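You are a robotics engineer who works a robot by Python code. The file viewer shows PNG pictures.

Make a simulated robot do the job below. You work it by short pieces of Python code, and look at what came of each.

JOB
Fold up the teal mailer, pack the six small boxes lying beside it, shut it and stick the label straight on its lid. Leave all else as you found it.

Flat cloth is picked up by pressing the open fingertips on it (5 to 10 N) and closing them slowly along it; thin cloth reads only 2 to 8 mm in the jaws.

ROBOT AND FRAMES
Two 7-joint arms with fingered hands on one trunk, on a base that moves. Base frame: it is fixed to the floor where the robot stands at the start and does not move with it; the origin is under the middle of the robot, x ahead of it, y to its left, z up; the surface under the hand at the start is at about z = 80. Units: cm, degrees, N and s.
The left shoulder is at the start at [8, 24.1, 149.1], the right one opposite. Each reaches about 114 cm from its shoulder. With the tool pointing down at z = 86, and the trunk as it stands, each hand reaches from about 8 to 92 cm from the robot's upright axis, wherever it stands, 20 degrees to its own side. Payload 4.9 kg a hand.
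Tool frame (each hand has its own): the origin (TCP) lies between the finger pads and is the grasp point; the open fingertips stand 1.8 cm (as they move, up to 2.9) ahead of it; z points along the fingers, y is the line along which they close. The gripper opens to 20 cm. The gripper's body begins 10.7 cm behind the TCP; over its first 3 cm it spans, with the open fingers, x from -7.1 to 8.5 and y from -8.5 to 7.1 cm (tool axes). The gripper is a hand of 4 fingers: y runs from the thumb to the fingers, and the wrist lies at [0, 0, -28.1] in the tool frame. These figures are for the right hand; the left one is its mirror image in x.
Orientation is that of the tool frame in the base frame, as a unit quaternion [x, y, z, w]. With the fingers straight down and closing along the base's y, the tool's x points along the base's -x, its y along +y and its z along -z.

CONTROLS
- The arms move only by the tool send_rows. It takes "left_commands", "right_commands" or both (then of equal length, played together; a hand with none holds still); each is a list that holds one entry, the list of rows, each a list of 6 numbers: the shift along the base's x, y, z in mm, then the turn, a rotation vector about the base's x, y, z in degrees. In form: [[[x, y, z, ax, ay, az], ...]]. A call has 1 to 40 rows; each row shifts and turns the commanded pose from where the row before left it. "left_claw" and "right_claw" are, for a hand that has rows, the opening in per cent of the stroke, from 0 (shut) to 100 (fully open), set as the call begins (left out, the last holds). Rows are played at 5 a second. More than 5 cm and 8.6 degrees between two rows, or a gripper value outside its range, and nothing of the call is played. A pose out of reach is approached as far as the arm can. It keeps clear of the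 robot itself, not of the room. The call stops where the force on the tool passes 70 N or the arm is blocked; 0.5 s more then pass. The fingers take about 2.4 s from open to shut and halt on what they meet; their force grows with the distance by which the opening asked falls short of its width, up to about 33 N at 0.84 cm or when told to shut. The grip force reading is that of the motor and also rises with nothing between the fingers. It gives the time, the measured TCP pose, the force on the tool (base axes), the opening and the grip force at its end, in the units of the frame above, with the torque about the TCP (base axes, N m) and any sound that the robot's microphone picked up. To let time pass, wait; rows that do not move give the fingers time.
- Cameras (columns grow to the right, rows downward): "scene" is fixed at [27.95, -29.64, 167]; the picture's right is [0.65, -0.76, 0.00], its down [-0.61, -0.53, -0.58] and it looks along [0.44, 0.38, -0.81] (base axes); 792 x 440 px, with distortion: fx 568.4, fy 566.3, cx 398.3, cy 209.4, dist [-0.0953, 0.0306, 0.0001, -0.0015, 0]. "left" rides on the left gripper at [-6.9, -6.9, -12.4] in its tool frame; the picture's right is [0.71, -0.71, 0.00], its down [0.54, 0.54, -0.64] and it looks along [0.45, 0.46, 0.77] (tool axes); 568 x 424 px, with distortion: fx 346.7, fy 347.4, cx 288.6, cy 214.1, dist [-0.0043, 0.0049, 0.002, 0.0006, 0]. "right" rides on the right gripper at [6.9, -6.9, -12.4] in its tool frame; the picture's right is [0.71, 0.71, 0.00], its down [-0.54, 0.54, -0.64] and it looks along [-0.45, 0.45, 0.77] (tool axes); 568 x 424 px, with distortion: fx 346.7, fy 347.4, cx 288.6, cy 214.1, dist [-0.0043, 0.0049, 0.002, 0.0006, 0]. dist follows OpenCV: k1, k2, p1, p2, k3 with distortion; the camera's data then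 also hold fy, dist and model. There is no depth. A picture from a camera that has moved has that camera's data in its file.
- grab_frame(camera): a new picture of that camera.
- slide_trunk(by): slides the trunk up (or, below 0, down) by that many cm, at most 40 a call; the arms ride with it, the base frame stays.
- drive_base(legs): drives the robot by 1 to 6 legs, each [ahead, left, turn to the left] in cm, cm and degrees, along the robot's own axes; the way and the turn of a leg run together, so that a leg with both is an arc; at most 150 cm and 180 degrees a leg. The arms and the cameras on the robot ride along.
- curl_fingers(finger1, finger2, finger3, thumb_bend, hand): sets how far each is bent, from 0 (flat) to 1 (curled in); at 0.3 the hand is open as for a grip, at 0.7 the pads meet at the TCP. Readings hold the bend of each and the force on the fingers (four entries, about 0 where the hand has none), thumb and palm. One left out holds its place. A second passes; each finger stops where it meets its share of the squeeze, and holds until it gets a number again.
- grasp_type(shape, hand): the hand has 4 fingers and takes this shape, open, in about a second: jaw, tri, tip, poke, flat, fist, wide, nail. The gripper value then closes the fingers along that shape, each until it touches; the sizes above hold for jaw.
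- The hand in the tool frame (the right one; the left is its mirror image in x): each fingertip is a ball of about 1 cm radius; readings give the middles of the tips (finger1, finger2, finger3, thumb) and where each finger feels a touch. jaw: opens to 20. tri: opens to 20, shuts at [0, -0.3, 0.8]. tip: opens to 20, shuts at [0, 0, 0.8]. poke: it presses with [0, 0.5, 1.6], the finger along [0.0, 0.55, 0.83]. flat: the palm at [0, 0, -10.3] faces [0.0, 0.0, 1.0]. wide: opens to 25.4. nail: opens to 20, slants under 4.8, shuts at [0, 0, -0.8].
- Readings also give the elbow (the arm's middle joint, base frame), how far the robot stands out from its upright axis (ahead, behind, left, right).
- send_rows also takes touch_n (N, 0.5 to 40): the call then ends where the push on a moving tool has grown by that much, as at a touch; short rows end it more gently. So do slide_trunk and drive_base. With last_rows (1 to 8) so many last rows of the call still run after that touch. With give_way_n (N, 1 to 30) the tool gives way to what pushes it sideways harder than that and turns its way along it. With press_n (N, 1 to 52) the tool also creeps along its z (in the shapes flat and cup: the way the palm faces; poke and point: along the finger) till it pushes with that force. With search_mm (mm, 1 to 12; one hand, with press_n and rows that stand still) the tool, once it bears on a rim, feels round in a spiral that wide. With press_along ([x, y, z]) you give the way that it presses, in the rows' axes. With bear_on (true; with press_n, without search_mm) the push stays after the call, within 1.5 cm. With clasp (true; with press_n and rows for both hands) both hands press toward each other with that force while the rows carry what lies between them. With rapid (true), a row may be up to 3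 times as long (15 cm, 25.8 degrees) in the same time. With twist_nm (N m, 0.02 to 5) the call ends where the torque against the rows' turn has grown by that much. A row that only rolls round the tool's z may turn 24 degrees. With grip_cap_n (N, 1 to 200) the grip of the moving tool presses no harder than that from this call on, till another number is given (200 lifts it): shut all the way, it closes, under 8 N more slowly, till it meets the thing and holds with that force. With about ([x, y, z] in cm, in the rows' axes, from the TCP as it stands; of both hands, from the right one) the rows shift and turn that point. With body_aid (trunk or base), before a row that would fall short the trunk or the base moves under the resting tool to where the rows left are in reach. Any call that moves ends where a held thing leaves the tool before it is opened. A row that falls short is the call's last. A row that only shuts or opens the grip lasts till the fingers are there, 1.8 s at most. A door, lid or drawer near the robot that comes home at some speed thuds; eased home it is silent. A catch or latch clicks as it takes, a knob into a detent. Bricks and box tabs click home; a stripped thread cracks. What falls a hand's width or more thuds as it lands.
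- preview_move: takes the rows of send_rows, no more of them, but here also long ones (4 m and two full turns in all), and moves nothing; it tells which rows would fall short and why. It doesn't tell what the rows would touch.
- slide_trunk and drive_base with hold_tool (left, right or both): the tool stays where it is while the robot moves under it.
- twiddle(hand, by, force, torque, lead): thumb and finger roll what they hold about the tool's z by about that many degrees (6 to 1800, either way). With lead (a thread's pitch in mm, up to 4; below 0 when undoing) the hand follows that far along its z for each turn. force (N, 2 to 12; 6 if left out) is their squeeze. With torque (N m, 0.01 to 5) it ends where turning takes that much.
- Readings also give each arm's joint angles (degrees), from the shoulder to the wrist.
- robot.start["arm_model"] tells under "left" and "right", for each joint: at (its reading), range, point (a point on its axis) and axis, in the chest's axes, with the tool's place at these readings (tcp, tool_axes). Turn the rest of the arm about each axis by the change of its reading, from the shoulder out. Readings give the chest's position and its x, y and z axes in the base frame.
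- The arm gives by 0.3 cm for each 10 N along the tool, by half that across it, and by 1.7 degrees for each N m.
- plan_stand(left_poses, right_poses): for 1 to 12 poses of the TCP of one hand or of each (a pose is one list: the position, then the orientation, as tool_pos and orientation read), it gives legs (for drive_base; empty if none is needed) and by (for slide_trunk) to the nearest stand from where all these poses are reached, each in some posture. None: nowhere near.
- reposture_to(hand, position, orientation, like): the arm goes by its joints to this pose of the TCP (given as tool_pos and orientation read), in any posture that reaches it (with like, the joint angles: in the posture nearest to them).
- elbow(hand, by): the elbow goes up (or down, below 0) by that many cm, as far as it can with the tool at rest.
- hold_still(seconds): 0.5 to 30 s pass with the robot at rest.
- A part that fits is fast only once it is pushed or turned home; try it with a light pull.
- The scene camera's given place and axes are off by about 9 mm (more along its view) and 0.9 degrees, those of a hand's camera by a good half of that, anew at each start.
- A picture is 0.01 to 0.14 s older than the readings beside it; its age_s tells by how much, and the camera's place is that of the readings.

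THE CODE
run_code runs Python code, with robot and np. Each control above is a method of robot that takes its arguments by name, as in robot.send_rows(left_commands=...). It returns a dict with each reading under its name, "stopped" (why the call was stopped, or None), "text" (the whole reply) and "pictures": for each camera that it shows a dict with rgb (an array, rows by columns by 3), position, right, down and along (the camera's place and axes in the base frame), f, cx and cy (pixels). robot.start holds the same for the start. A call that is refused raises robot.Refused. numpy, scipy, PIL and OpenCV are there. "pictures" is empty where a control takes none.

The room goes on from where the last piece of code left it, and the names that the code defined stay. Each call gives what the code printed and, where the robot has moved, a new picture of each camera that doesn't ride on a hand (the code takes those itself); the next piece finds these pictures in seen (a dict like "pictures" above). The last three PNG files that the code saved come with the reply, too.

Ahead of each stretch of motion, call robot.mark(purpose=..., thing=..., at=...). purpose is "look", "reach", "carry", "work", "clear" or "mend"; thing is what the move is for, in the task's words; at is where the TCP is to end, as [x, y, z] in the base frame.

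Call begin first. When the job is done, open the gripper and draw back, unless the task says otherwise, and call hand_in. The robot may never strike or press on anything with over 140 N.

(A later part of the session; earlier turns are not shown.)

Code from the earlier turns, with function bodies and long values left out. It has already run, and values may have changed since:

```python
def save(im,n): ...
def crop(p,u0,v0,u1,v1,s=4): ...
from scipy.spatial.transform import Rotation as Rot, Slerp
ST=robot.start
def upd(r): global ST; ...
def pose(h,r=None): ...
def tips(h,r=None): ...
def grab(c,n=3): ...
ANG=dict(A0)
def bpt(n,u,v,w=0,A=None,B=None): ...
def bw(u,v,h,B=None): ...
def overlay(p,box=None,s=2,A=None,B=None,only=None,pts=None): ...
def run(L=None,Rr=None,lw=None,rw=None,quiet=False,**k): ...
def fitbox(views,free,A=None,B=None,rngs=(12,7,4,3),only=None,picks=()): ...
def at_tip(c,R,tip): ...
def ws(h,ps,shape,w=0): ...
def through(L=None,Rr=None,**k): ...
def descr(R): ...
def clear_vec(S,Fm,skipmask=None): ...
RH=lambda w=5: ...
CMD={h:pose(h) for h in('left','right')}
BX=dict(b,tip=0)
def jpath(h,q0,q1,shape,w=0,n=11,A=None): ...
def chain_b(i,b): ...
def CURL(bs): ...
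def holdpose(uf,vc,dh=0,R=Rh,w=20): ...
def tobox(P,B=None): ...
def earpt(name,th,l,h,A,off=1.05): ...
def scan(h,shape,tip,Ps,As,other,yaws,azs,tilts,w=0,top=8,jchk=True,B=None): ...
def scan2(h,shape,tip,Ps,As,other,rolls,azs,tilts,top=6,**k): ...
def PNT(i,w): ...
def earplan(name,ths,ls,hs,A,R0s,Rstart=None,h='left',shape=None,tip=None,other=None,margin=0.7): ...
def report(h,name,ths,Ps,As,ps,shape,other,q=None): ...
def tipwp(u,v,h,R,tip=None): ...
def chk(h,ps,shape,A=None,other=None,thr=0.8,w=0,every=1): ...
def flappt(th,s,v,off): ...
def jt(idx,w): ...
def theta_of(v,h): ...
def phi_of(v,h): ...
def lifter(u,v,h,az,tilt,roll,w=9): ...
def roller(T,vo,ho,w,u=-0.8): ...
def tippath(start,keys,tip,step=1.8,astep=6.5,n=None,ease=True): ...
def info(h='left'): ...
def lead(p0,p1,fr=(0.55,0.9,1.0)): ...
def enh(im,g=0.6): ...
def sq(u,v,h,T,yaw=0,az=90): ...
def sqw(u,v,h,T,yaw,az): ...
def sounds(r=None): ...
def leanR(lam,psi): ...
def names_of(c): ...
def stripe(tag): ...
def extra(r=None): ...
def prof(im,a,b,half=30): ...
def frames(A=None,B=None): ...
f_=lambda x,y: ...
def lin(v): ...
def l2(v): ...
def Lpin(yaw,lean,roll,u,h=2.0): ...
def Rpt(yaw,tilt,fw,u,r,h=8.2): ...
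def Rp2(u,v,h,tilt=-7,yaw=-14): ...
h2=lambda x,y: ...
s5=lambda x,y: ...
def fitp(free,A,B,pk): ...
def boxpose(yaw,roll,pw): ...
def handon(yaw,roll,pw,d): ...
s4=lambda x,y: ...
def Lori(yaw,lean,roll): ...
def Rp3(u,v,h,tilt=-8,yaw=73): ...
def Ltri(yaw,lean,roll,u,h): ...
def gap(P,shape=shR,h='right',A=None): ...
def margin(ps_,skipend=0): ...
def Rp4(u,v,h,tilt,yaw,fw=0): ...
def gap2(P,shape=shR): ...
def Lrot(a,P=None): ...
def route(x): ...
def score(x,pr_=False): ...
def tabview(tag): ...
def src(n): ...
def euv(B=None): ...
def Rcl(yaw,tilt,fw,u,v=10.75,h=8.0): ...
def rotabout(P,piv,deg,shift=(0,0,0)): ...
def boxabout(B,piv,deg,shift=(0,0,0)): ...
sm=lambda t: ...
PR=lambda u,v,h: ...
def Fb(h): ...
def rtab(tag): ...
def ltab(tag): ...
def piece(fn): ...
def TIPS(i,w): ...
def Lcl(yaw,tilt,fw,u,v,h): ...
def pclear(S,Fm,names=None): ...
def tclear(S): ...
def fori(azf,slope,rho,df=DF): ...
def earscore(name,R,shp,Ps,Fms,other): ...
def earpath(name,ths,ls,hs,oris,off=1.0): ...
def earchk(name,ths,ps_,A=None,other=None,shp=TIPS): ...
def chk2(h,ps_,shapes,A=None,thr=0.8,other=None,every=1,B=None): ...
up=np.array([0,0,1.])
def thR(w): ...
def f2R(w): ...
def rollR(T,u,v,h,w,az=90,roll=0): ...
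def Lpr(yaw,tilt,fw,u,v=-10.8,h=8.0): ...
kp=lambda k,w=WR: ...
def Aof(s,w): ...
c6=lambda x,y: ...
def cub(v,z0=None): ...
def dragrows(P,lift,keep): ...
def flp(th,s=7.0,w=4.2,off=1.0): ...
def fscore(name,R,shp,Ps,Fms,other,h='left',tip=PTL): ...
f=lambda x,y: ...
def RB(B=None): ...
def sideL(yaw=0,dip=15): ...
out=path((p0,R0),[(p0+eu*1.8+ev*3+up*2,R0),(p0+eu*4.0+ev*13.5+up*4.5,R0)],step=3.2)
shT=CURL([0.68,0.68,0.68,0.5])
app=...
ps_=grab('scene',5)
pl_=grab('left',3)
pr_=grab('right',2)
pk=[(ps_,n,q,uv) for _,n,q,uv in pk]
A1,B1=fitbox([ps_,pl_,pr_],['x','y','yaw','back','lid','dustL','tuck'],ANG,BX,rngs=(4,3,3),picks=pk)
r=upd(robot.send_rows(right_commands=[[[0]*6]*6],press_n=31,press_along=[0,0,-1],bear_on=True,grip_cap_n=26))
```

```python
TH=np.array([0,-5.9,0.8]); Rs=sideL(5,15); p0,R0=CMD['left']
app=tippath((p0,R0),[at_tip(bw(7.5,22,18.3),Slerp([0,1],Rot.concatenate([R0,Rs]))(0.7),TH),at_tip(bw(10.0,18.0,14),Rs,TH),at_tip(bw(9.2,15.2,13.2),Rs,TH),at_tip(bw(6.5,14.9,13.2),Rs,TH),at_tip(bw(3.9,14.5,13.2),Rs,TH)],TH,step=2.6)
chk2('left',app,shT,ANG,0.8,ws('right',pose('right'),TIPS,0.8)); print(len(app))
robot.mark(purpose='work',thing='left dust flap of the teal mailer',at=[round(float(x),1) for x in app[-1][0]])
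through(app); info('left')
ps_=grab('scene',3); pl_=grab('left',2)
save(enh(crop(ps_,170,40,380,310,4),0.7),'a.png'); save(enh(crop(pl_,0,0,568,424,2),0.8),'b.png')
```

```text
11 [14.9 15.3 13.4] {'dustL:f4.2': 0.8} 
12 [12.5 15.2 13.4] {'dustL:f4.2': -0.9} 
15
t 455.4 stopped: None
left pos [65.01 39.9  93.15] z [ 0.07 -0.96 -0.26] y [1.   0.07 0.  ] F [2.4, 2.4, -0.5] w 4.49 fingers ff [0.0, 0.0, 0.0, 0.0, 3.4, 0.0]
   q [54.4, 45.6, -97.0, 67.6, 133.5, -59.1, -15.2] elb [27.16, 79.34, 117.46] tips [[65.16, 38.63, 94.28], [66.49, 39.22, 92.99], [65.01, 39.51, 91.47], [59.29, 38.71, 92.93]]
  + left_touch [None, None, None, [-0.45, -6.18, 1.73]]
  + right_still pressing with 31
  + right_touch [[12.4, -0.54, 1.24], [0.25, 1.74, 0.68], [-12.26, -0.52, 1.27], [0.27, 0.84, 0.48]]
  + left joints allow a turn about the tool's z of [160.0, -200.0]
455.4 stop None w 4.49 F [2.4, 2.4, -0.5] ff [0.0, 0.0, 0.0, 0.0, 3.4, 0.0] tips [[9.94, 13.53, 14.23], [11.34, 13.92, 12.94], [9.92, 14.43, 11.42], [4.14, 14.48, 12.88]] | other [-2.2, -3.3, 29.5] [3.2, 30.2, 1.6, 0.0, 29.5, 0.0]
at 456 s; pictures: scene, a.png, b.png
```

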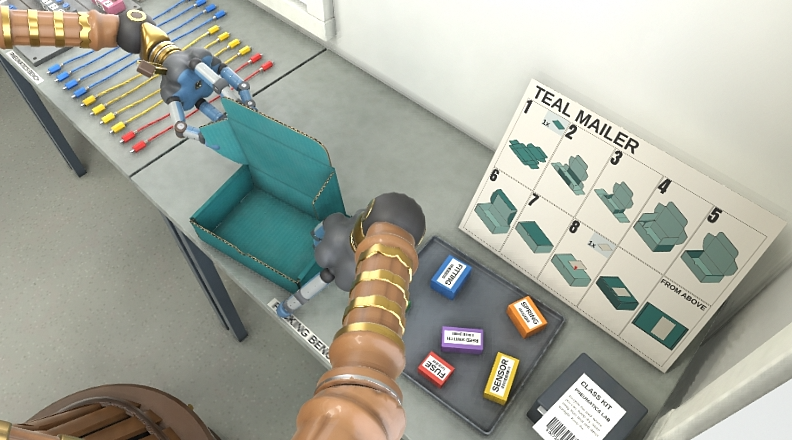

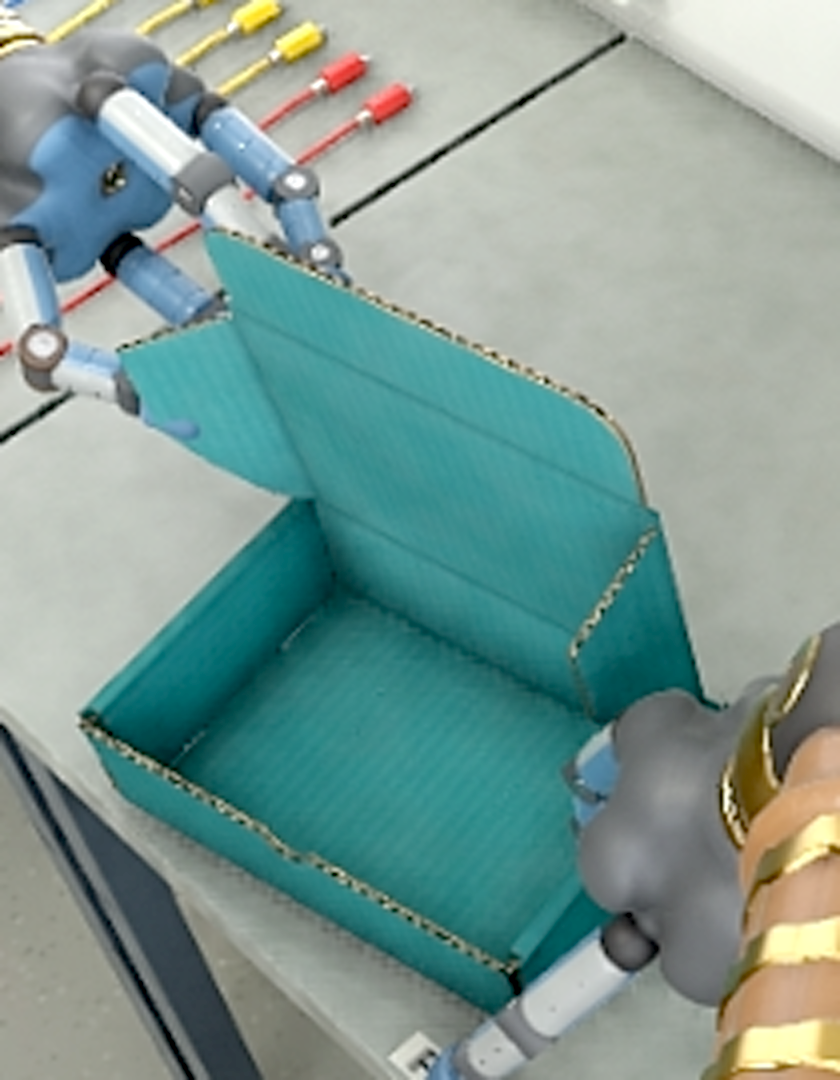

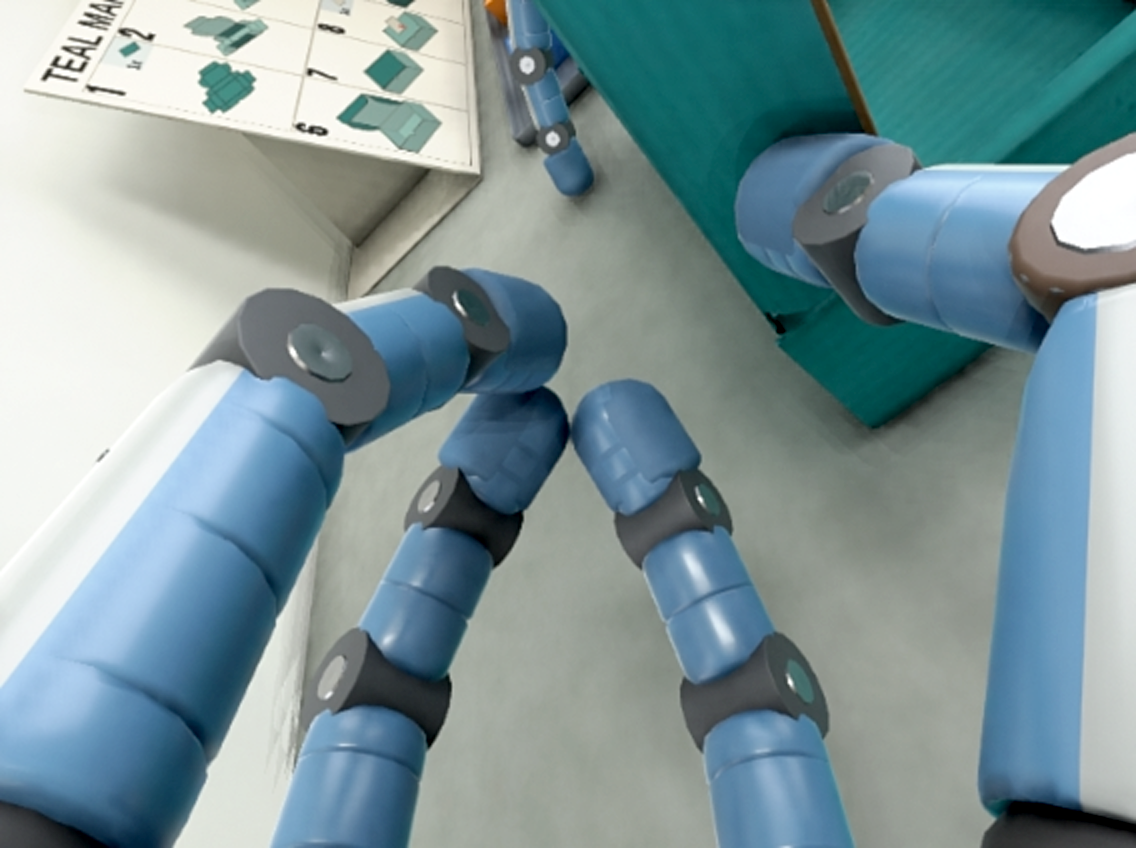

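```python
f=lambda x,y:(170+(x+.5)/4-.5,40+(y+.5)/4-.5)
pk=[(ps_,'front',(-13.8,11.25,0),f(83,722)),(ps_,'front',(-13.8,-11.25,0),f(513,972)),
(ps_,'lid',(28.35,-10.5,0),f(657,512)),(ps_,'lid',(28.35,10.5,0),f(231,308)),
(ps_,'dustR',(25.7,-16.05,0),f(574,652)),(ps_,'dustL',(25.7,16.05,0),f(118,350)),
(ps_,'base',(7.27,10.7,0.13),f(335,590)),(ps_,'base',(-7.4,11.5,0),f(122,797))]
A1,B1=fitp(['x','y','yaw','lid','dustL'],dict(ANG,dustL=30),BX,pk)
A1,B1=fitbox([ps_,pl_],['x','y','yaw','back','lid','dustL','dustR'],A1,B1,rngs=(4,3,3),picks=pk)
save(overlay(ps_,(170,40,380,310),4,A1,B1),'a.png'); save(overlay(pl_,None,2,A1,B1),'b.png')
R_,t_=frames(A1,B1)['dustL']; print('thumb in flap frame',((tips('left')[3]-t_)@R_).round(2)); R_,t_=frames(A1,B1)['lid']; print('tips in lid frame',((tips('left')-t_)@R_).round(2))
```

```text
{'x': np.float64(56.82), 'y': np.float64(23.45), 'yaw': np.float64(10.51), 'lid': np.float64(4.37), 'dustL': np.float64(30.59)} [ 0.4  1.8 -2.  -0.2 -1.2 -1.  -1.  -1.   1.2  0.5 -0.3 -0.1  2.8 -0.3  1.3  0.7]
{'x': (56.84, 0.04), 'y': (23.61, 0.04), 'yaw': (10.93, 0.17), 'back': (89.17, 1.17), 'lid': (9.27, 1.51), 'dustL': (30.38, 1.1), 'dustR': (92.46, 1.16)} [59, 23] med 0.37
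thumb in flap frame [20.44 14.48 -0.85]
tips in lid frame [[20.93 13.17 -4.6 ]
 [19.45 13.5  -5.82]
 [18.15 14.06 -4.21]
 [20.44 14.36  1.28]]
at 456 s; pictures: a.png, b.png
```

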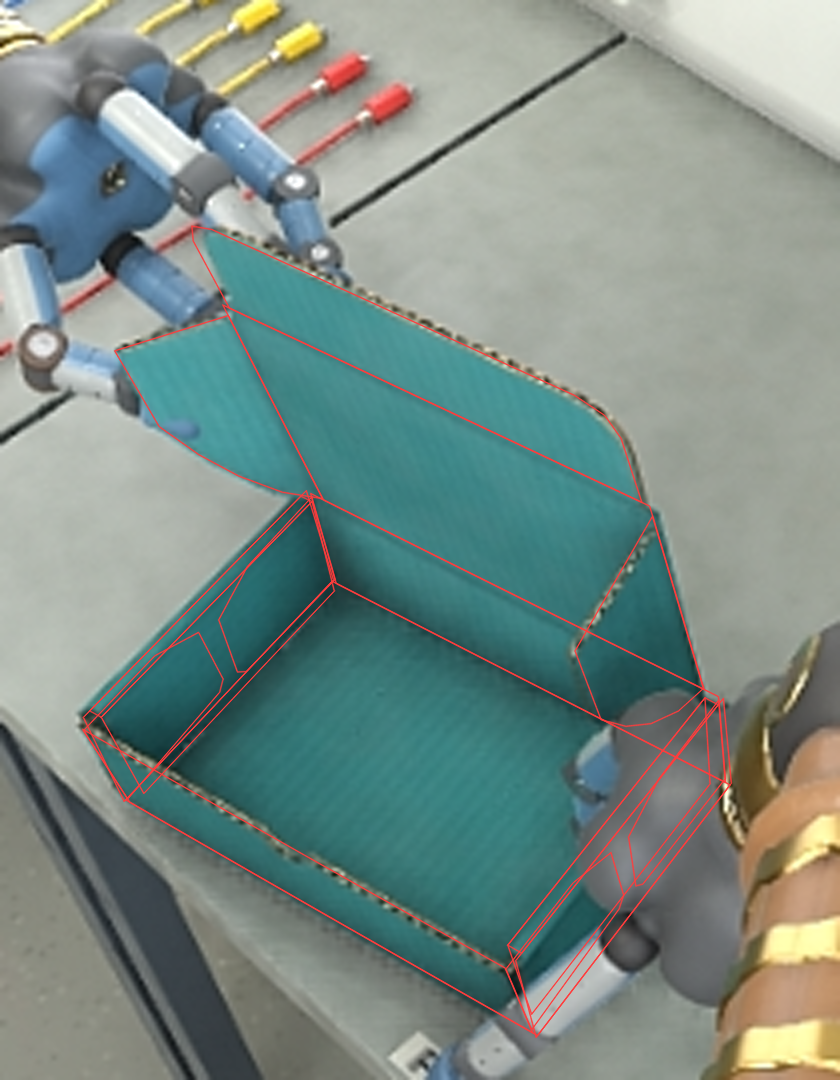

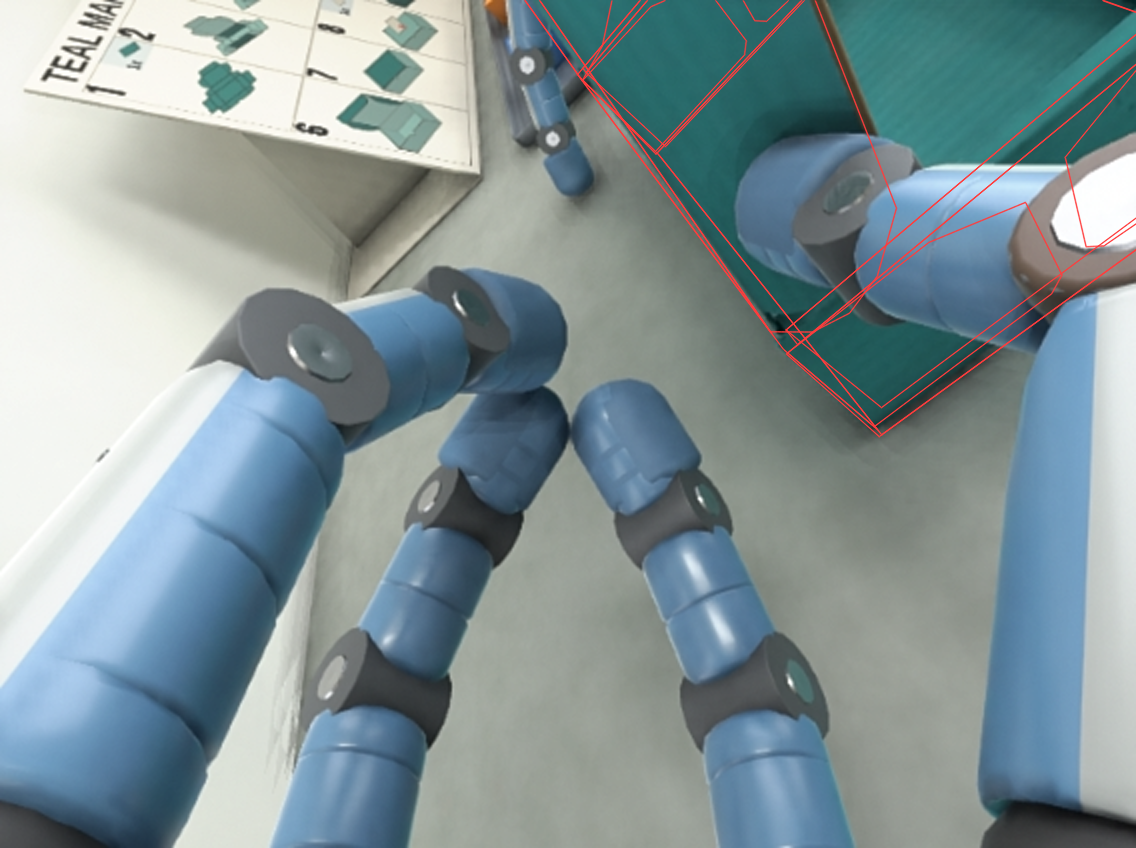

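```python
BX.update({k:B1[k] for k in ('x','y','yaw')}); ANG.update(back=91,lid=7.5,dustL=30.4)
hinge=tobox(bpt('lid',20.6,10.5,0)); print(hinge, tobox(tips('left')[3]))
off=CMD['left'][0]+CMD['left'][1].apply(TH)-tips('left')[3]; print('off',off)
Rs2=sideL(3,15); hu=hinge[0]
W=[(2.5,14.0,12.9),(3.55,13.1,12.9),(4.0,11.6,13.0),(3.9,10.0,13.1),(3.7,8.3,13.2)]
sl=Slerp([0,1],Rot.concatenate([CMD['left'][1],Rs2]))
swp=tippath(CMD['left'],[at_tip(bw(hu-a,v,h)+up*0.25,sl(min(1,(i+1)/3)),TH) for i,(a,v,h) in enumerate(W)],TH,step=1.0)
print(len(swp))
robot.mark(purpose='work',thing='left dust flap of the teal mailer',at=[round(float(x),1) for x in swp[-1][0]])
r=run(swp,touch_n=9,quiet=True); info('left'); print(ST['left_touch'])
ps_=grab('scene',3); pl_=grab('left',2)
save(enh(crop(ps_,170,40,380,310,4),0.7),'a.png'); save(enh(crop(pl_,0,0,568,424,2),0.8),'b.png')
```

```text
[ 6.3  10.5  13.23] [ 5.27 14.36 12.88]
off [-0.24 -0.02  0.32]
10
459.0 stop None w 3.94 F [-1.7, 4.2, 0.9] ff [0.0, 0.1, 0.0, 0.1, 3.3, 0.1] tips [[8.52, 7.49, 14.63], [9.91, 7.91, 13.33], [8.47, 8.38, 11.82], [3.28, 8.54, 13.31]] | other [-1.3, -3.5, 30.5] [1.9, 31.2, 1.0, 0.0, 28.9, 0.0]
[None, None, None, [-0.09, -4.59, 1.25]]
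at 459 s; pictures: scene, a.png, b.png
```

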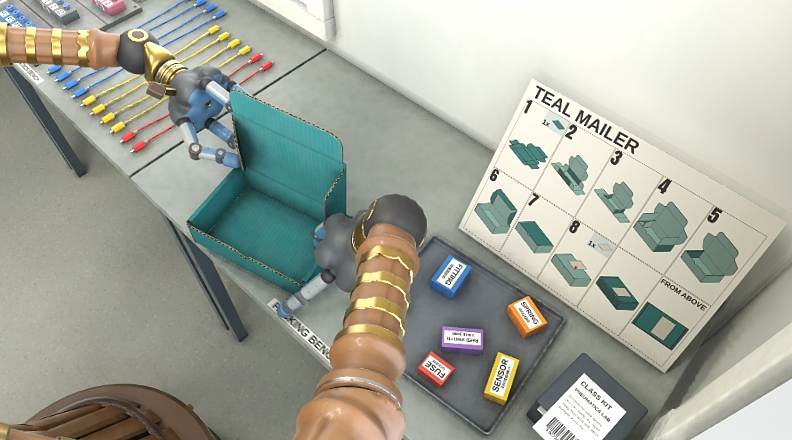

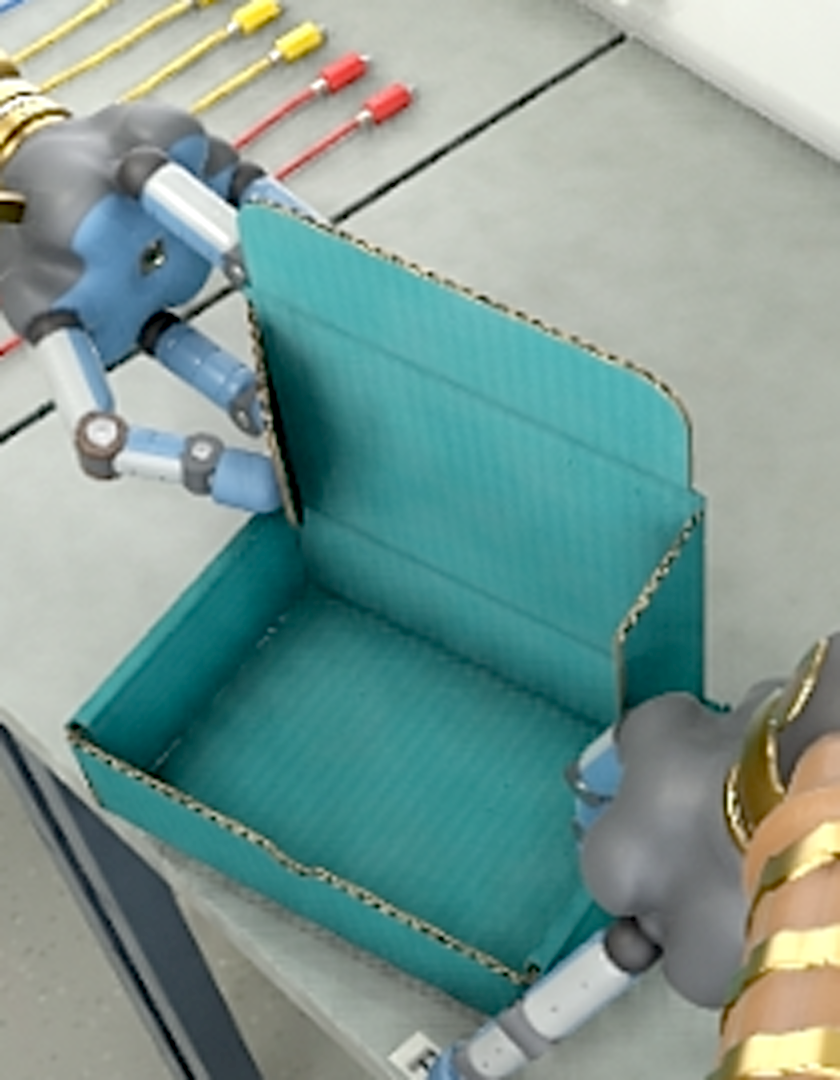

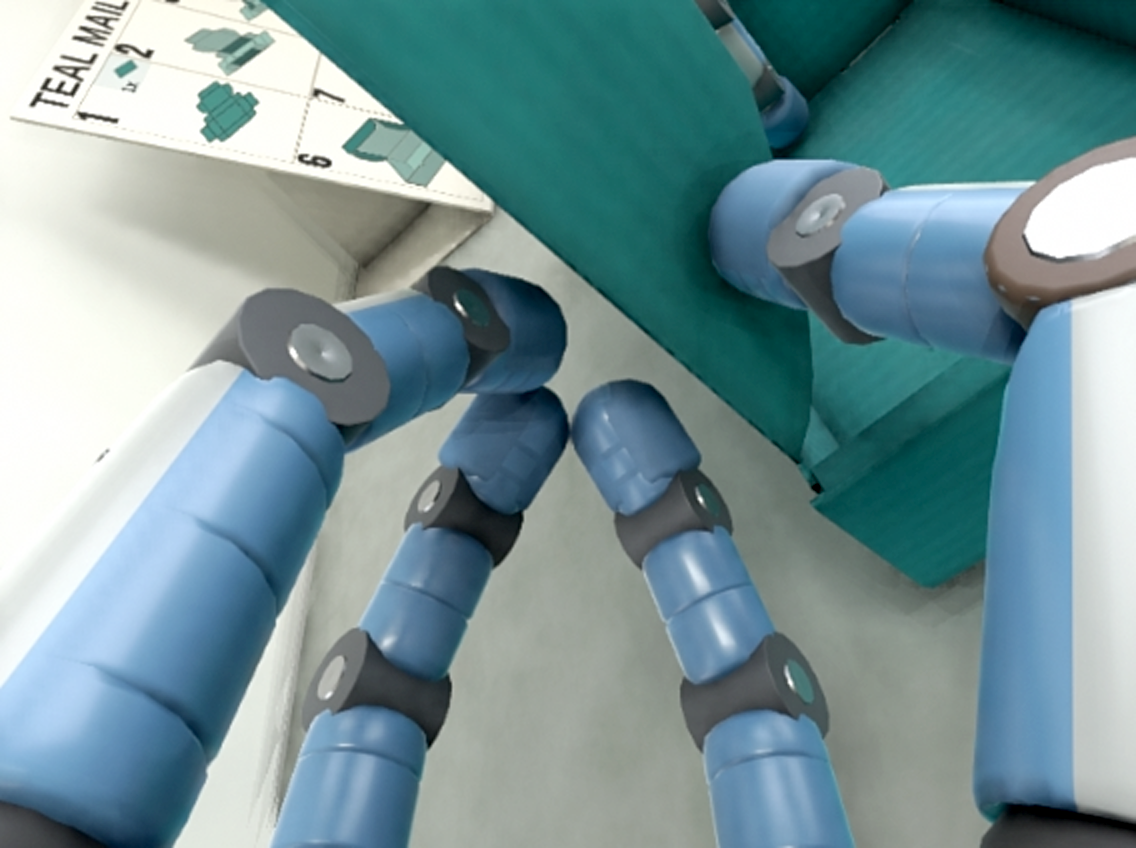

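```python
f=lambda x,y:(170+(x+.5)/4-.5,40+(y+.5)/4-.5)
pk=[(ps_,'front',(-13.8,11.25,0),f(71,735)),(ps_,'front',(-13.8,-11.25,0),f(530,984)),
(ps_,'lid',(28.35,-10.5,0),f(703,494)),(ps_,'lid',(28.35,10.5,0),f(250,288)),
(ps_,'dustR',(25.7,-16.05,0),f(620,640)),
(ps_,'base',(7.27,10.7,0.13),f(308,588)),(ps_,'base',(-7.4,11.5,0),f(101,806))]
A1,B1=fitp(['x','y','yaw','lid'],dict(ANG,dustL=130,back=87,lid=0),BX,pk)
A1,B1=fitbox([ps_,pl_],['x','y','yaw','back','lid','dustL','dustR'],A1,B1,rngs=(8,4,3,3),picks=pk)
save(overlay(ps_,(170,40,380,310),4,A1,B1),'a.png'); save(overlay(pl_,None,2,A1,B1),'b.png')
R_,t_=frames(A1,B1)['dustL']; print('thumb in flap frame',((tips('left')[3]-t_)@R_).round(2)); R_,t_=frames(A1,B1)['lid']; print('tips in lid frame',((tips('left')-t_)@R_).round(2))
print(bw(-7.4,11.5,0,B1))
```

```text
{'x': np.float64(56.7), 'y': np.float64(22.87), 'yaw': np.float64(11.37), 'lid': np.float64(6.53)} [ 4.7  1.8 -3.1 -1.  -5.2 -1.5  0.5  0.8 -3.1 -1.8 10.   2.5  7.8  1.6]
{'x': (56.73, 0.06), 'y': (23.31, 0.04), 'yaw': (12.51, 0.28), 'back': (78.26, 1.52), 'lid': (17.4, 2.0), 'dustL': (134.66, 4.1), 'dustR': (86.64, 1.36)} [43, 15] med 1.06
thumb in flap frame [21.22 14.86 -1.79]
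tips in lid frame [[22.01  7.52 -0.96]
 [20.58  7.9  -2.22]
 [19.22  8.41 -0.65]
 [21.22  8.71  4.36]]
[47.02 32.94 80.05]
at 459 s; pictures: a.png, b.png
```

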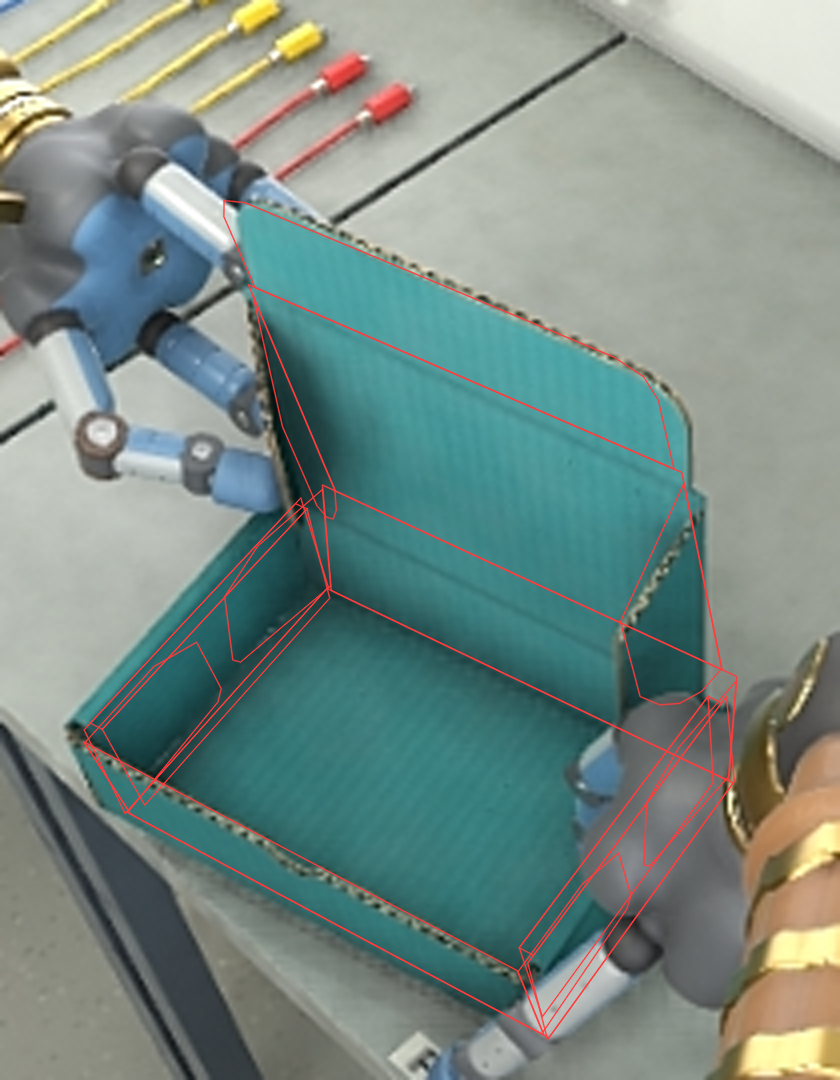

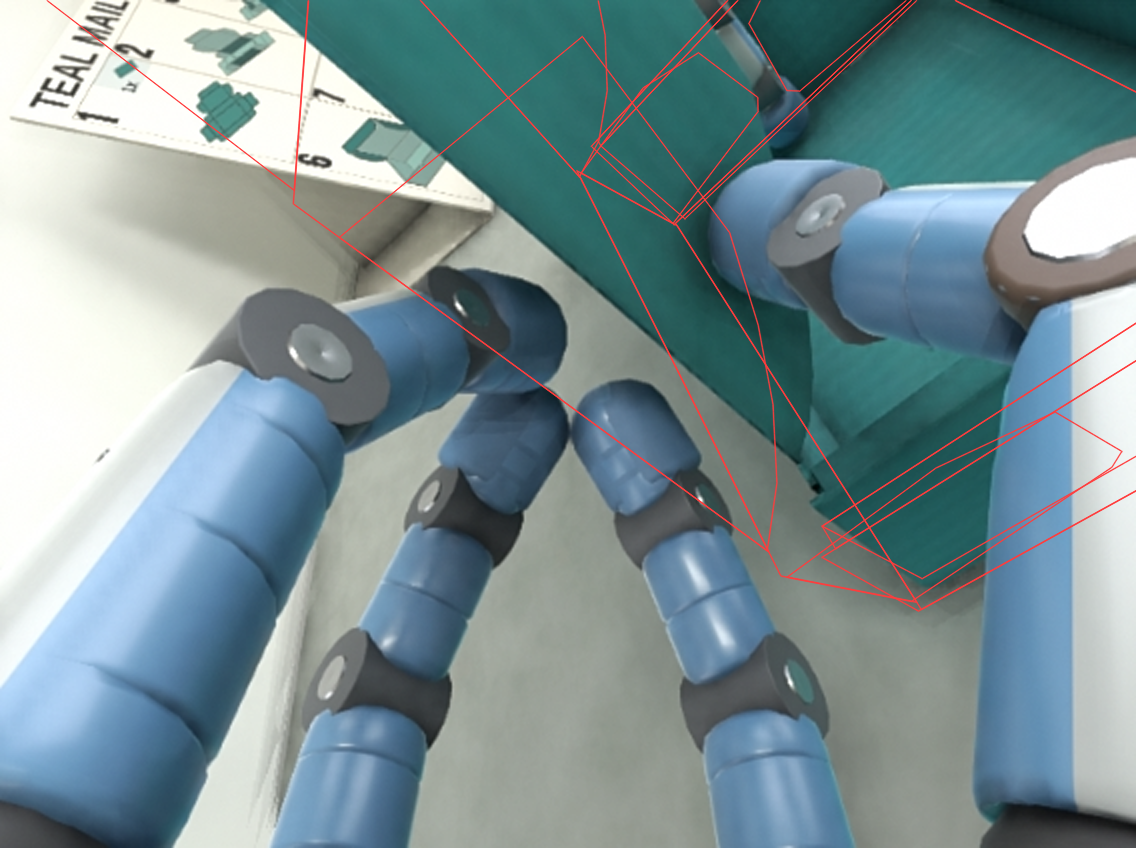

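```python
g=lambda x,y:((x+.5)/2-.5,(y+.5)/2-.5)
pk2=pk+[(pl_,'base',(7.4,11.5,0),g(932,586)),(pl_,'sL',(7.5,18.1,0),g(812,505)),(pl_,'lid',(13.95,10.5,0),g(800,462))]
A1,B1=fitp(['x','y','yaw','roll','back','lid'],dict(ANG,dustL=125,back=88,lid=0),dict(BX,roll=-3),pk2)
A1,B1=fitbox([ps_,pl_],['x','y','yaw','roll','back','lid','dustL','dustR'],A1,B1,rngs=(6,4,3,3),picks=pk2)
save(overlay(ps_,(170,40,380,310),4,A1,B1),'a.png'); save(overlay(pl_,None,2,A1,B1),'b.png')
R_,t_=frames(A1,B1)['dustL']; print('thumb in flap frame',((tips('left')[3]-t_)@R_).round(2)); R_,t_=frames(A1,B1)['lid']; print('tips in lid frame',((tips('left')-t_)@R_).round(2))
print(bw(-7.4,11.5,0,B1))
```

```text
{'x': np.float64(56.1), 'y': np.float64(23.31), 'yaw': np.float64(14.26), 'roll': np.float64(-4.95), 'back': np.float64(91.31), 'lid': np.float64(0.61)} [-0.4  0.9 -0.7 -0.4 -0.   0.6 -1.3 -1.4  1.7  0.2  1.4 -1.7  0.6 -0.3 -0.3 -0.1 -0.3 -1.6  1.1  1.7]
{'x': (56.07, 0.03), 'y': (23.88, 0.04), 'yaw': (15.49, 0.17), 'roll': (-6.92, 0.21), 'back': (91.66, 0.6), 'lid': (1.71, 0.74), 'dustL': (122.92, 1.37), 'dustR': (94.17, 1.05)} [72, 15] med 0.73
thumb in flap frame [18.34 13.14 -0.22]
tips in lid frame [[19.52  7.96 -2.88]
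 [18.11  8.1  -4.22]
 [16.63  8.51 -2.73]
 [18.34  9.25  2.34]]
[45.86 32.98 80.05]
at 459 s; pictures: a.png, b.png
```

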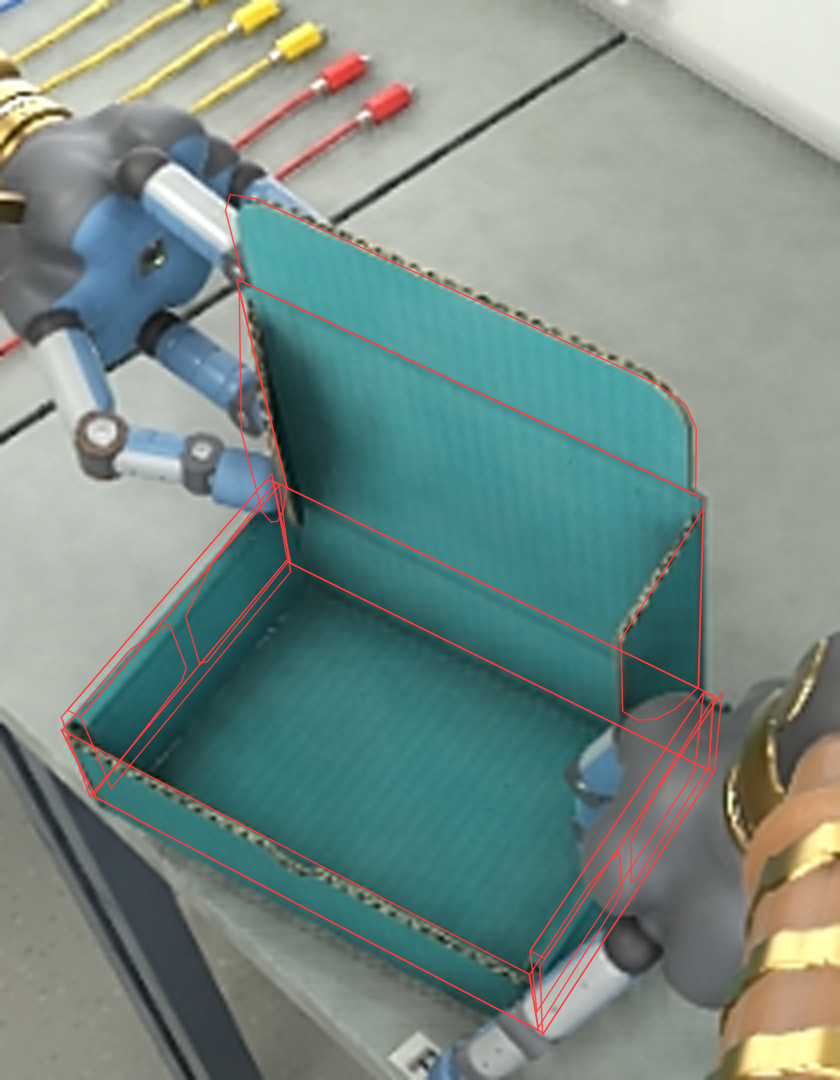

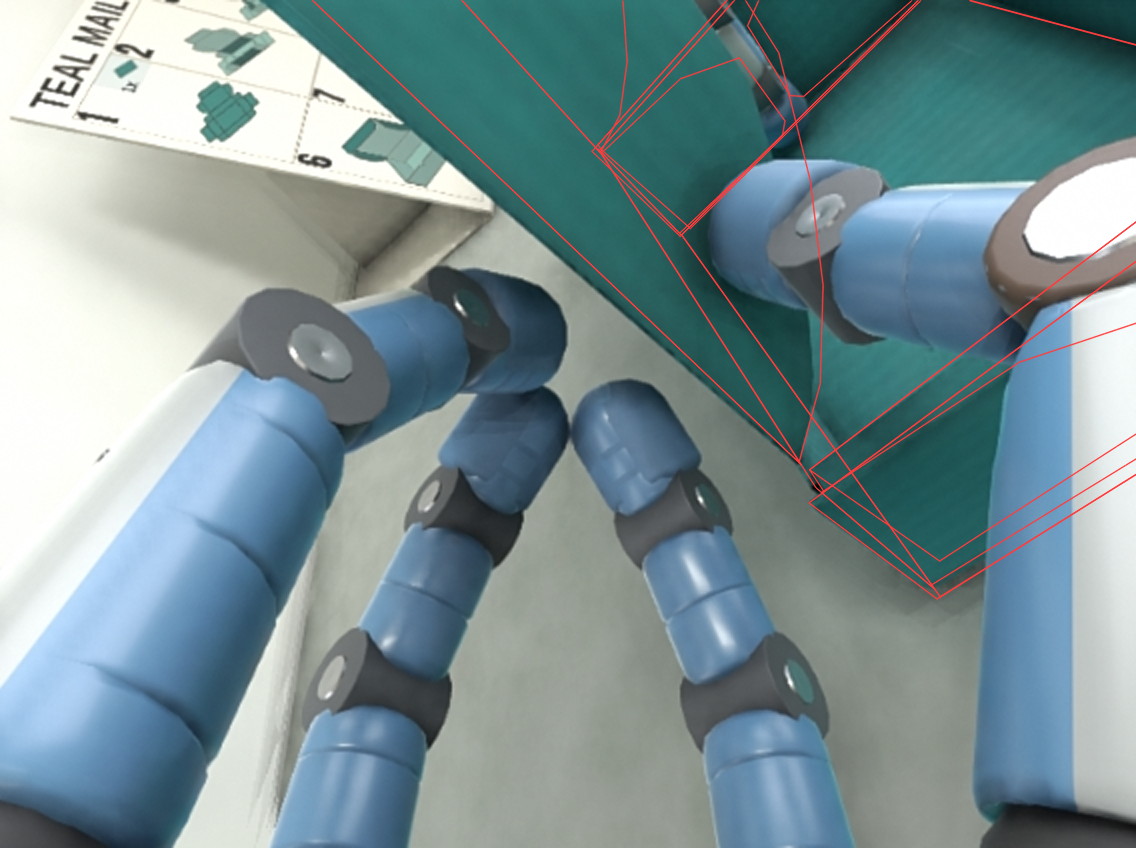

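```python
A1,B1=fitp(['x','y','yaw','roll','back','lid'],dict(ANG,dustL=130,back=88,lid=0),dict(BX,roll=-3),pk2)
R_,t_=frames(A1,B1)['lid']; print('tips in lid frame',((tips('left')-t_)@R_).round(2))
robot.mark(purpose='work',thing='left dust flap of the teal mailer',at=[round(float(x),1) for x in pose('left')[0]])
r=upd(robot.curl_fingers(thumb_bend=0.635,hand='left')); info('left'); print(ST['left_bend'],ST['left_fingertips'],ST['left_touch'])
ps_=grab('scene',3); pl_=grab('left',2)
save(enh(crop(ps_,170,40,380,310,4),0.7),'a.png'); save(enh(crop(pl_,0,0,568,424,2),0.8),'b.png')
```

```text
{'x': np.float64(56.1), 'y': np.float64(23.31), 'yaw': np.float64(14.26), 'roll': np.float64(-4.95), 'back': np.float64(91.31), 'lid': np.float64(0.61)} [-0.4  0.9 -0.7 -0.4 -0.   0.6 -1.3 -1.4  1.7  0.2  1.4 -1.7  0.6 -0.3 -0.3 -0.1 -0.3 -1.6  1.1  1.7]
tips in lid frame [[20.19  8.29 -2.69]
 [18.82  8.51 -4.06]
 [17.32  8.94 -2.59]
 [18.93  9.52  2.53]]
459.9 stop None w 3.26 F [-3.3, 2.8, 0.2] ff [0.1, 0.0, 0.0, 0.1, 3.1, 0.1] tips [[8.49, 7.45, 14.61], [9.88, 7.86, 13.31], [8.44, 8.34, 11.8], [4.01, 7.84, 13.2]] | other [-0.2, -2.9, 30.5] [2.5, 30.8, 1.4, 0.0, 28.7, 0.0]
[0.68, 0.68, 0.68, 0.59] [[-1.42, 0.06, 0.95], [-0.05, 1.43, 0.8], [1.52, -0.03, 0.81], [0.0, -4.43, 1.2]] [None, None, None, [-0.06, -3.78, 1.49]]
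at 460 s; pictures: scene, a.png, b.png
```

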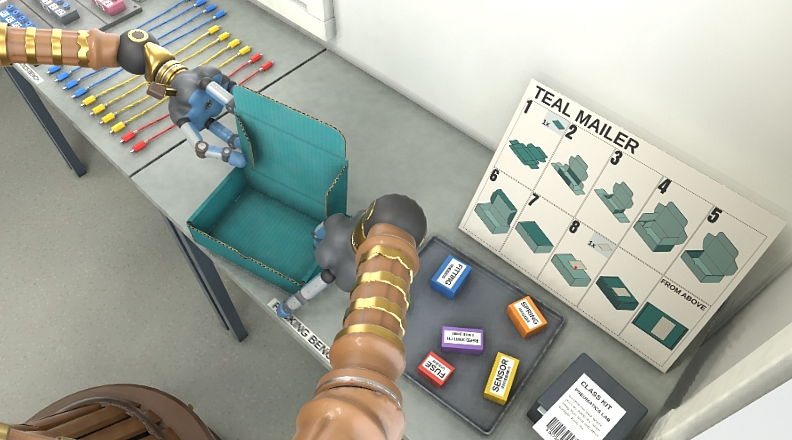

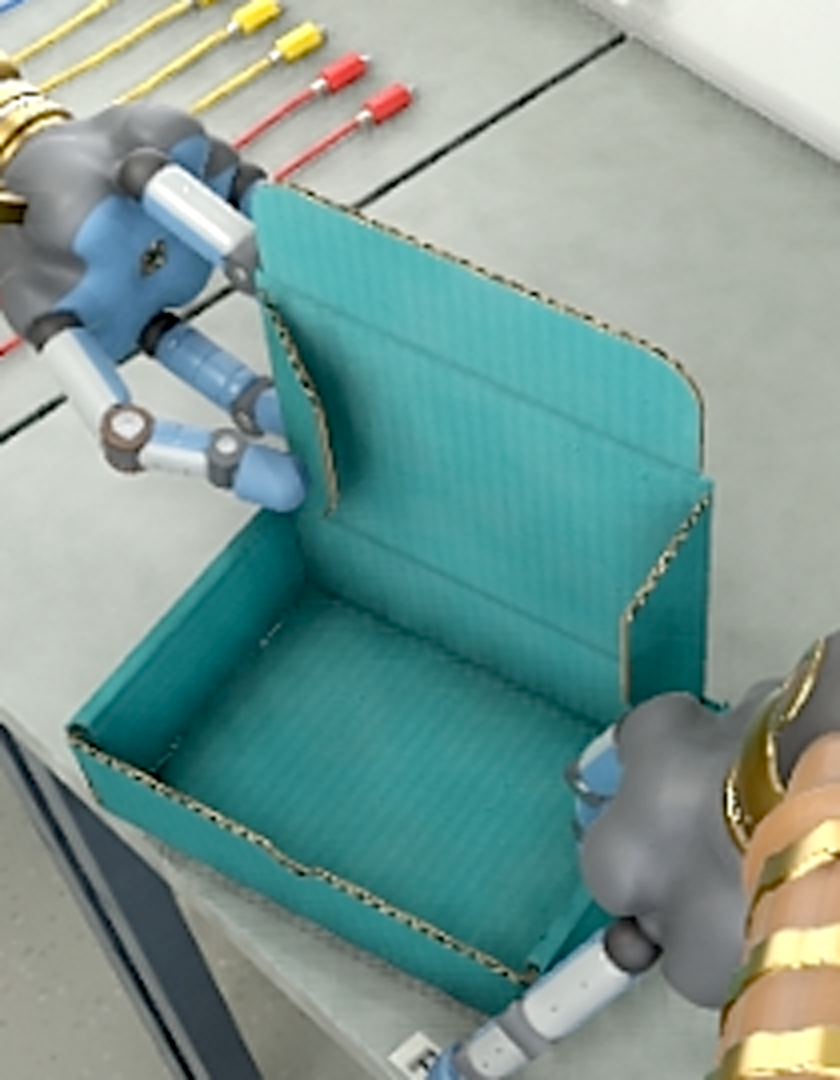

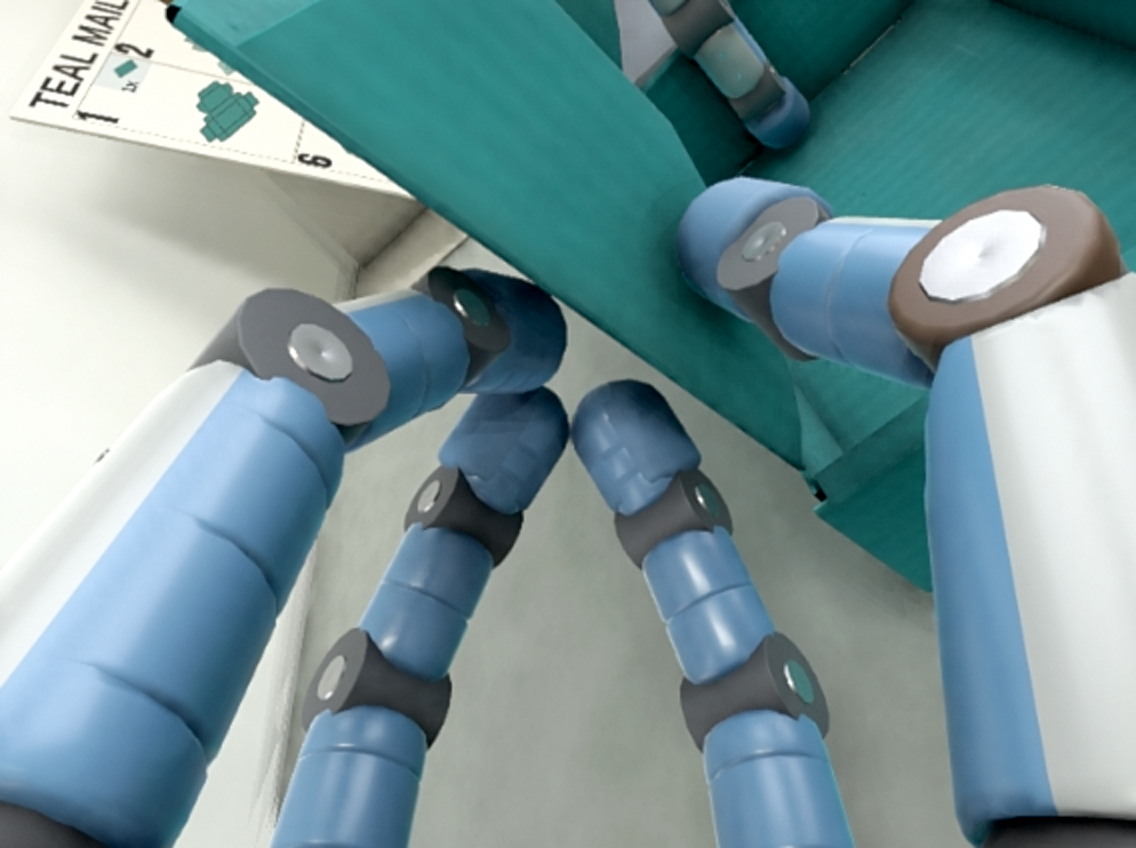

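```python
pk3=[(ps_,'front',(-13.8,11.25,0),f(71,735)),(ps_,'front',(-13.8,-11.25,0),f(530,984)),
(ps_,'lid',(28.35,-10.5,0),f(711,480)),(ps_,'lid',(28.35,10.5,0),f(259,274)),
(ps_,'dustR',(25.7,-16.05,0),f(628,620)),(ps_,'dustL',(25.7,16.05,0),f(318,402)),(ps_,'dustL',(20.2,16.08,0),f(335,497)),
(ps_,'base',(7.27,10.7,0.13),f(308,586)),(ps_,'base',(-7.4,11.5,0),f(101,806)),
(pl_,'base',(7.4,11.5,0),g(930,592)),(pl_,'sL',(7.5,18.1,0),g(815,512)),(pl_,'lid',(13.95,10.5,0),g(802,466)),(pl_,'lid',(28.35,10.5,0),g(168,18))]
A1,B1=fitp(['x','y','yaw','roll','back','lid','dustL','dustR'],dict(A1,dustL=150),B1,pk3)
save(overlay(ps_,(170,40,380,310),4,A1,B1),'a.png'); save(overlay(pl_,None,2,A1,B1),'b.png')
R_,t_=frames(A1,B1)['dustL']; print('thumb in flap frame',((tips('left')[3]-t_)@R_).round(2)); R_,t_=frames(A1,B1)['lid']; print('tips in lid frame',((tips('left')-t_)@R_).round(2))
```

```text
{'x': np.float64(56.15), 'y': np.float64(23.33), 'yaw': np.float64(14.18), 'roll': np.float64(-4.56), 'back': np.float64(91.76), 'lid': np.float64(-3.21), 'dustL': np.float64(149.41), 'dustR': np.float64(92.73)} [-0.2  0.9 -0.9 -0.8 -0.   0.1 -0.8 -0.9  0.1 -0.2  0.3  1.  -0.1 -0.4  1.7 -1.   1.  -0.2  0.5 -0.8 -1.5 -1.4  1.4  2.5 -0.1 -0. ]
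thumb in flap frame [18.88 13.15 -0.93]
tips in lid frame [[20.45  8.16 -2.27]
 [19.17  8.39 -3.71]
 [17.58  8.83 -2.34]
 [18.88  8.69  2.15]]
at 460 s; pictures: a.png, b.png
```

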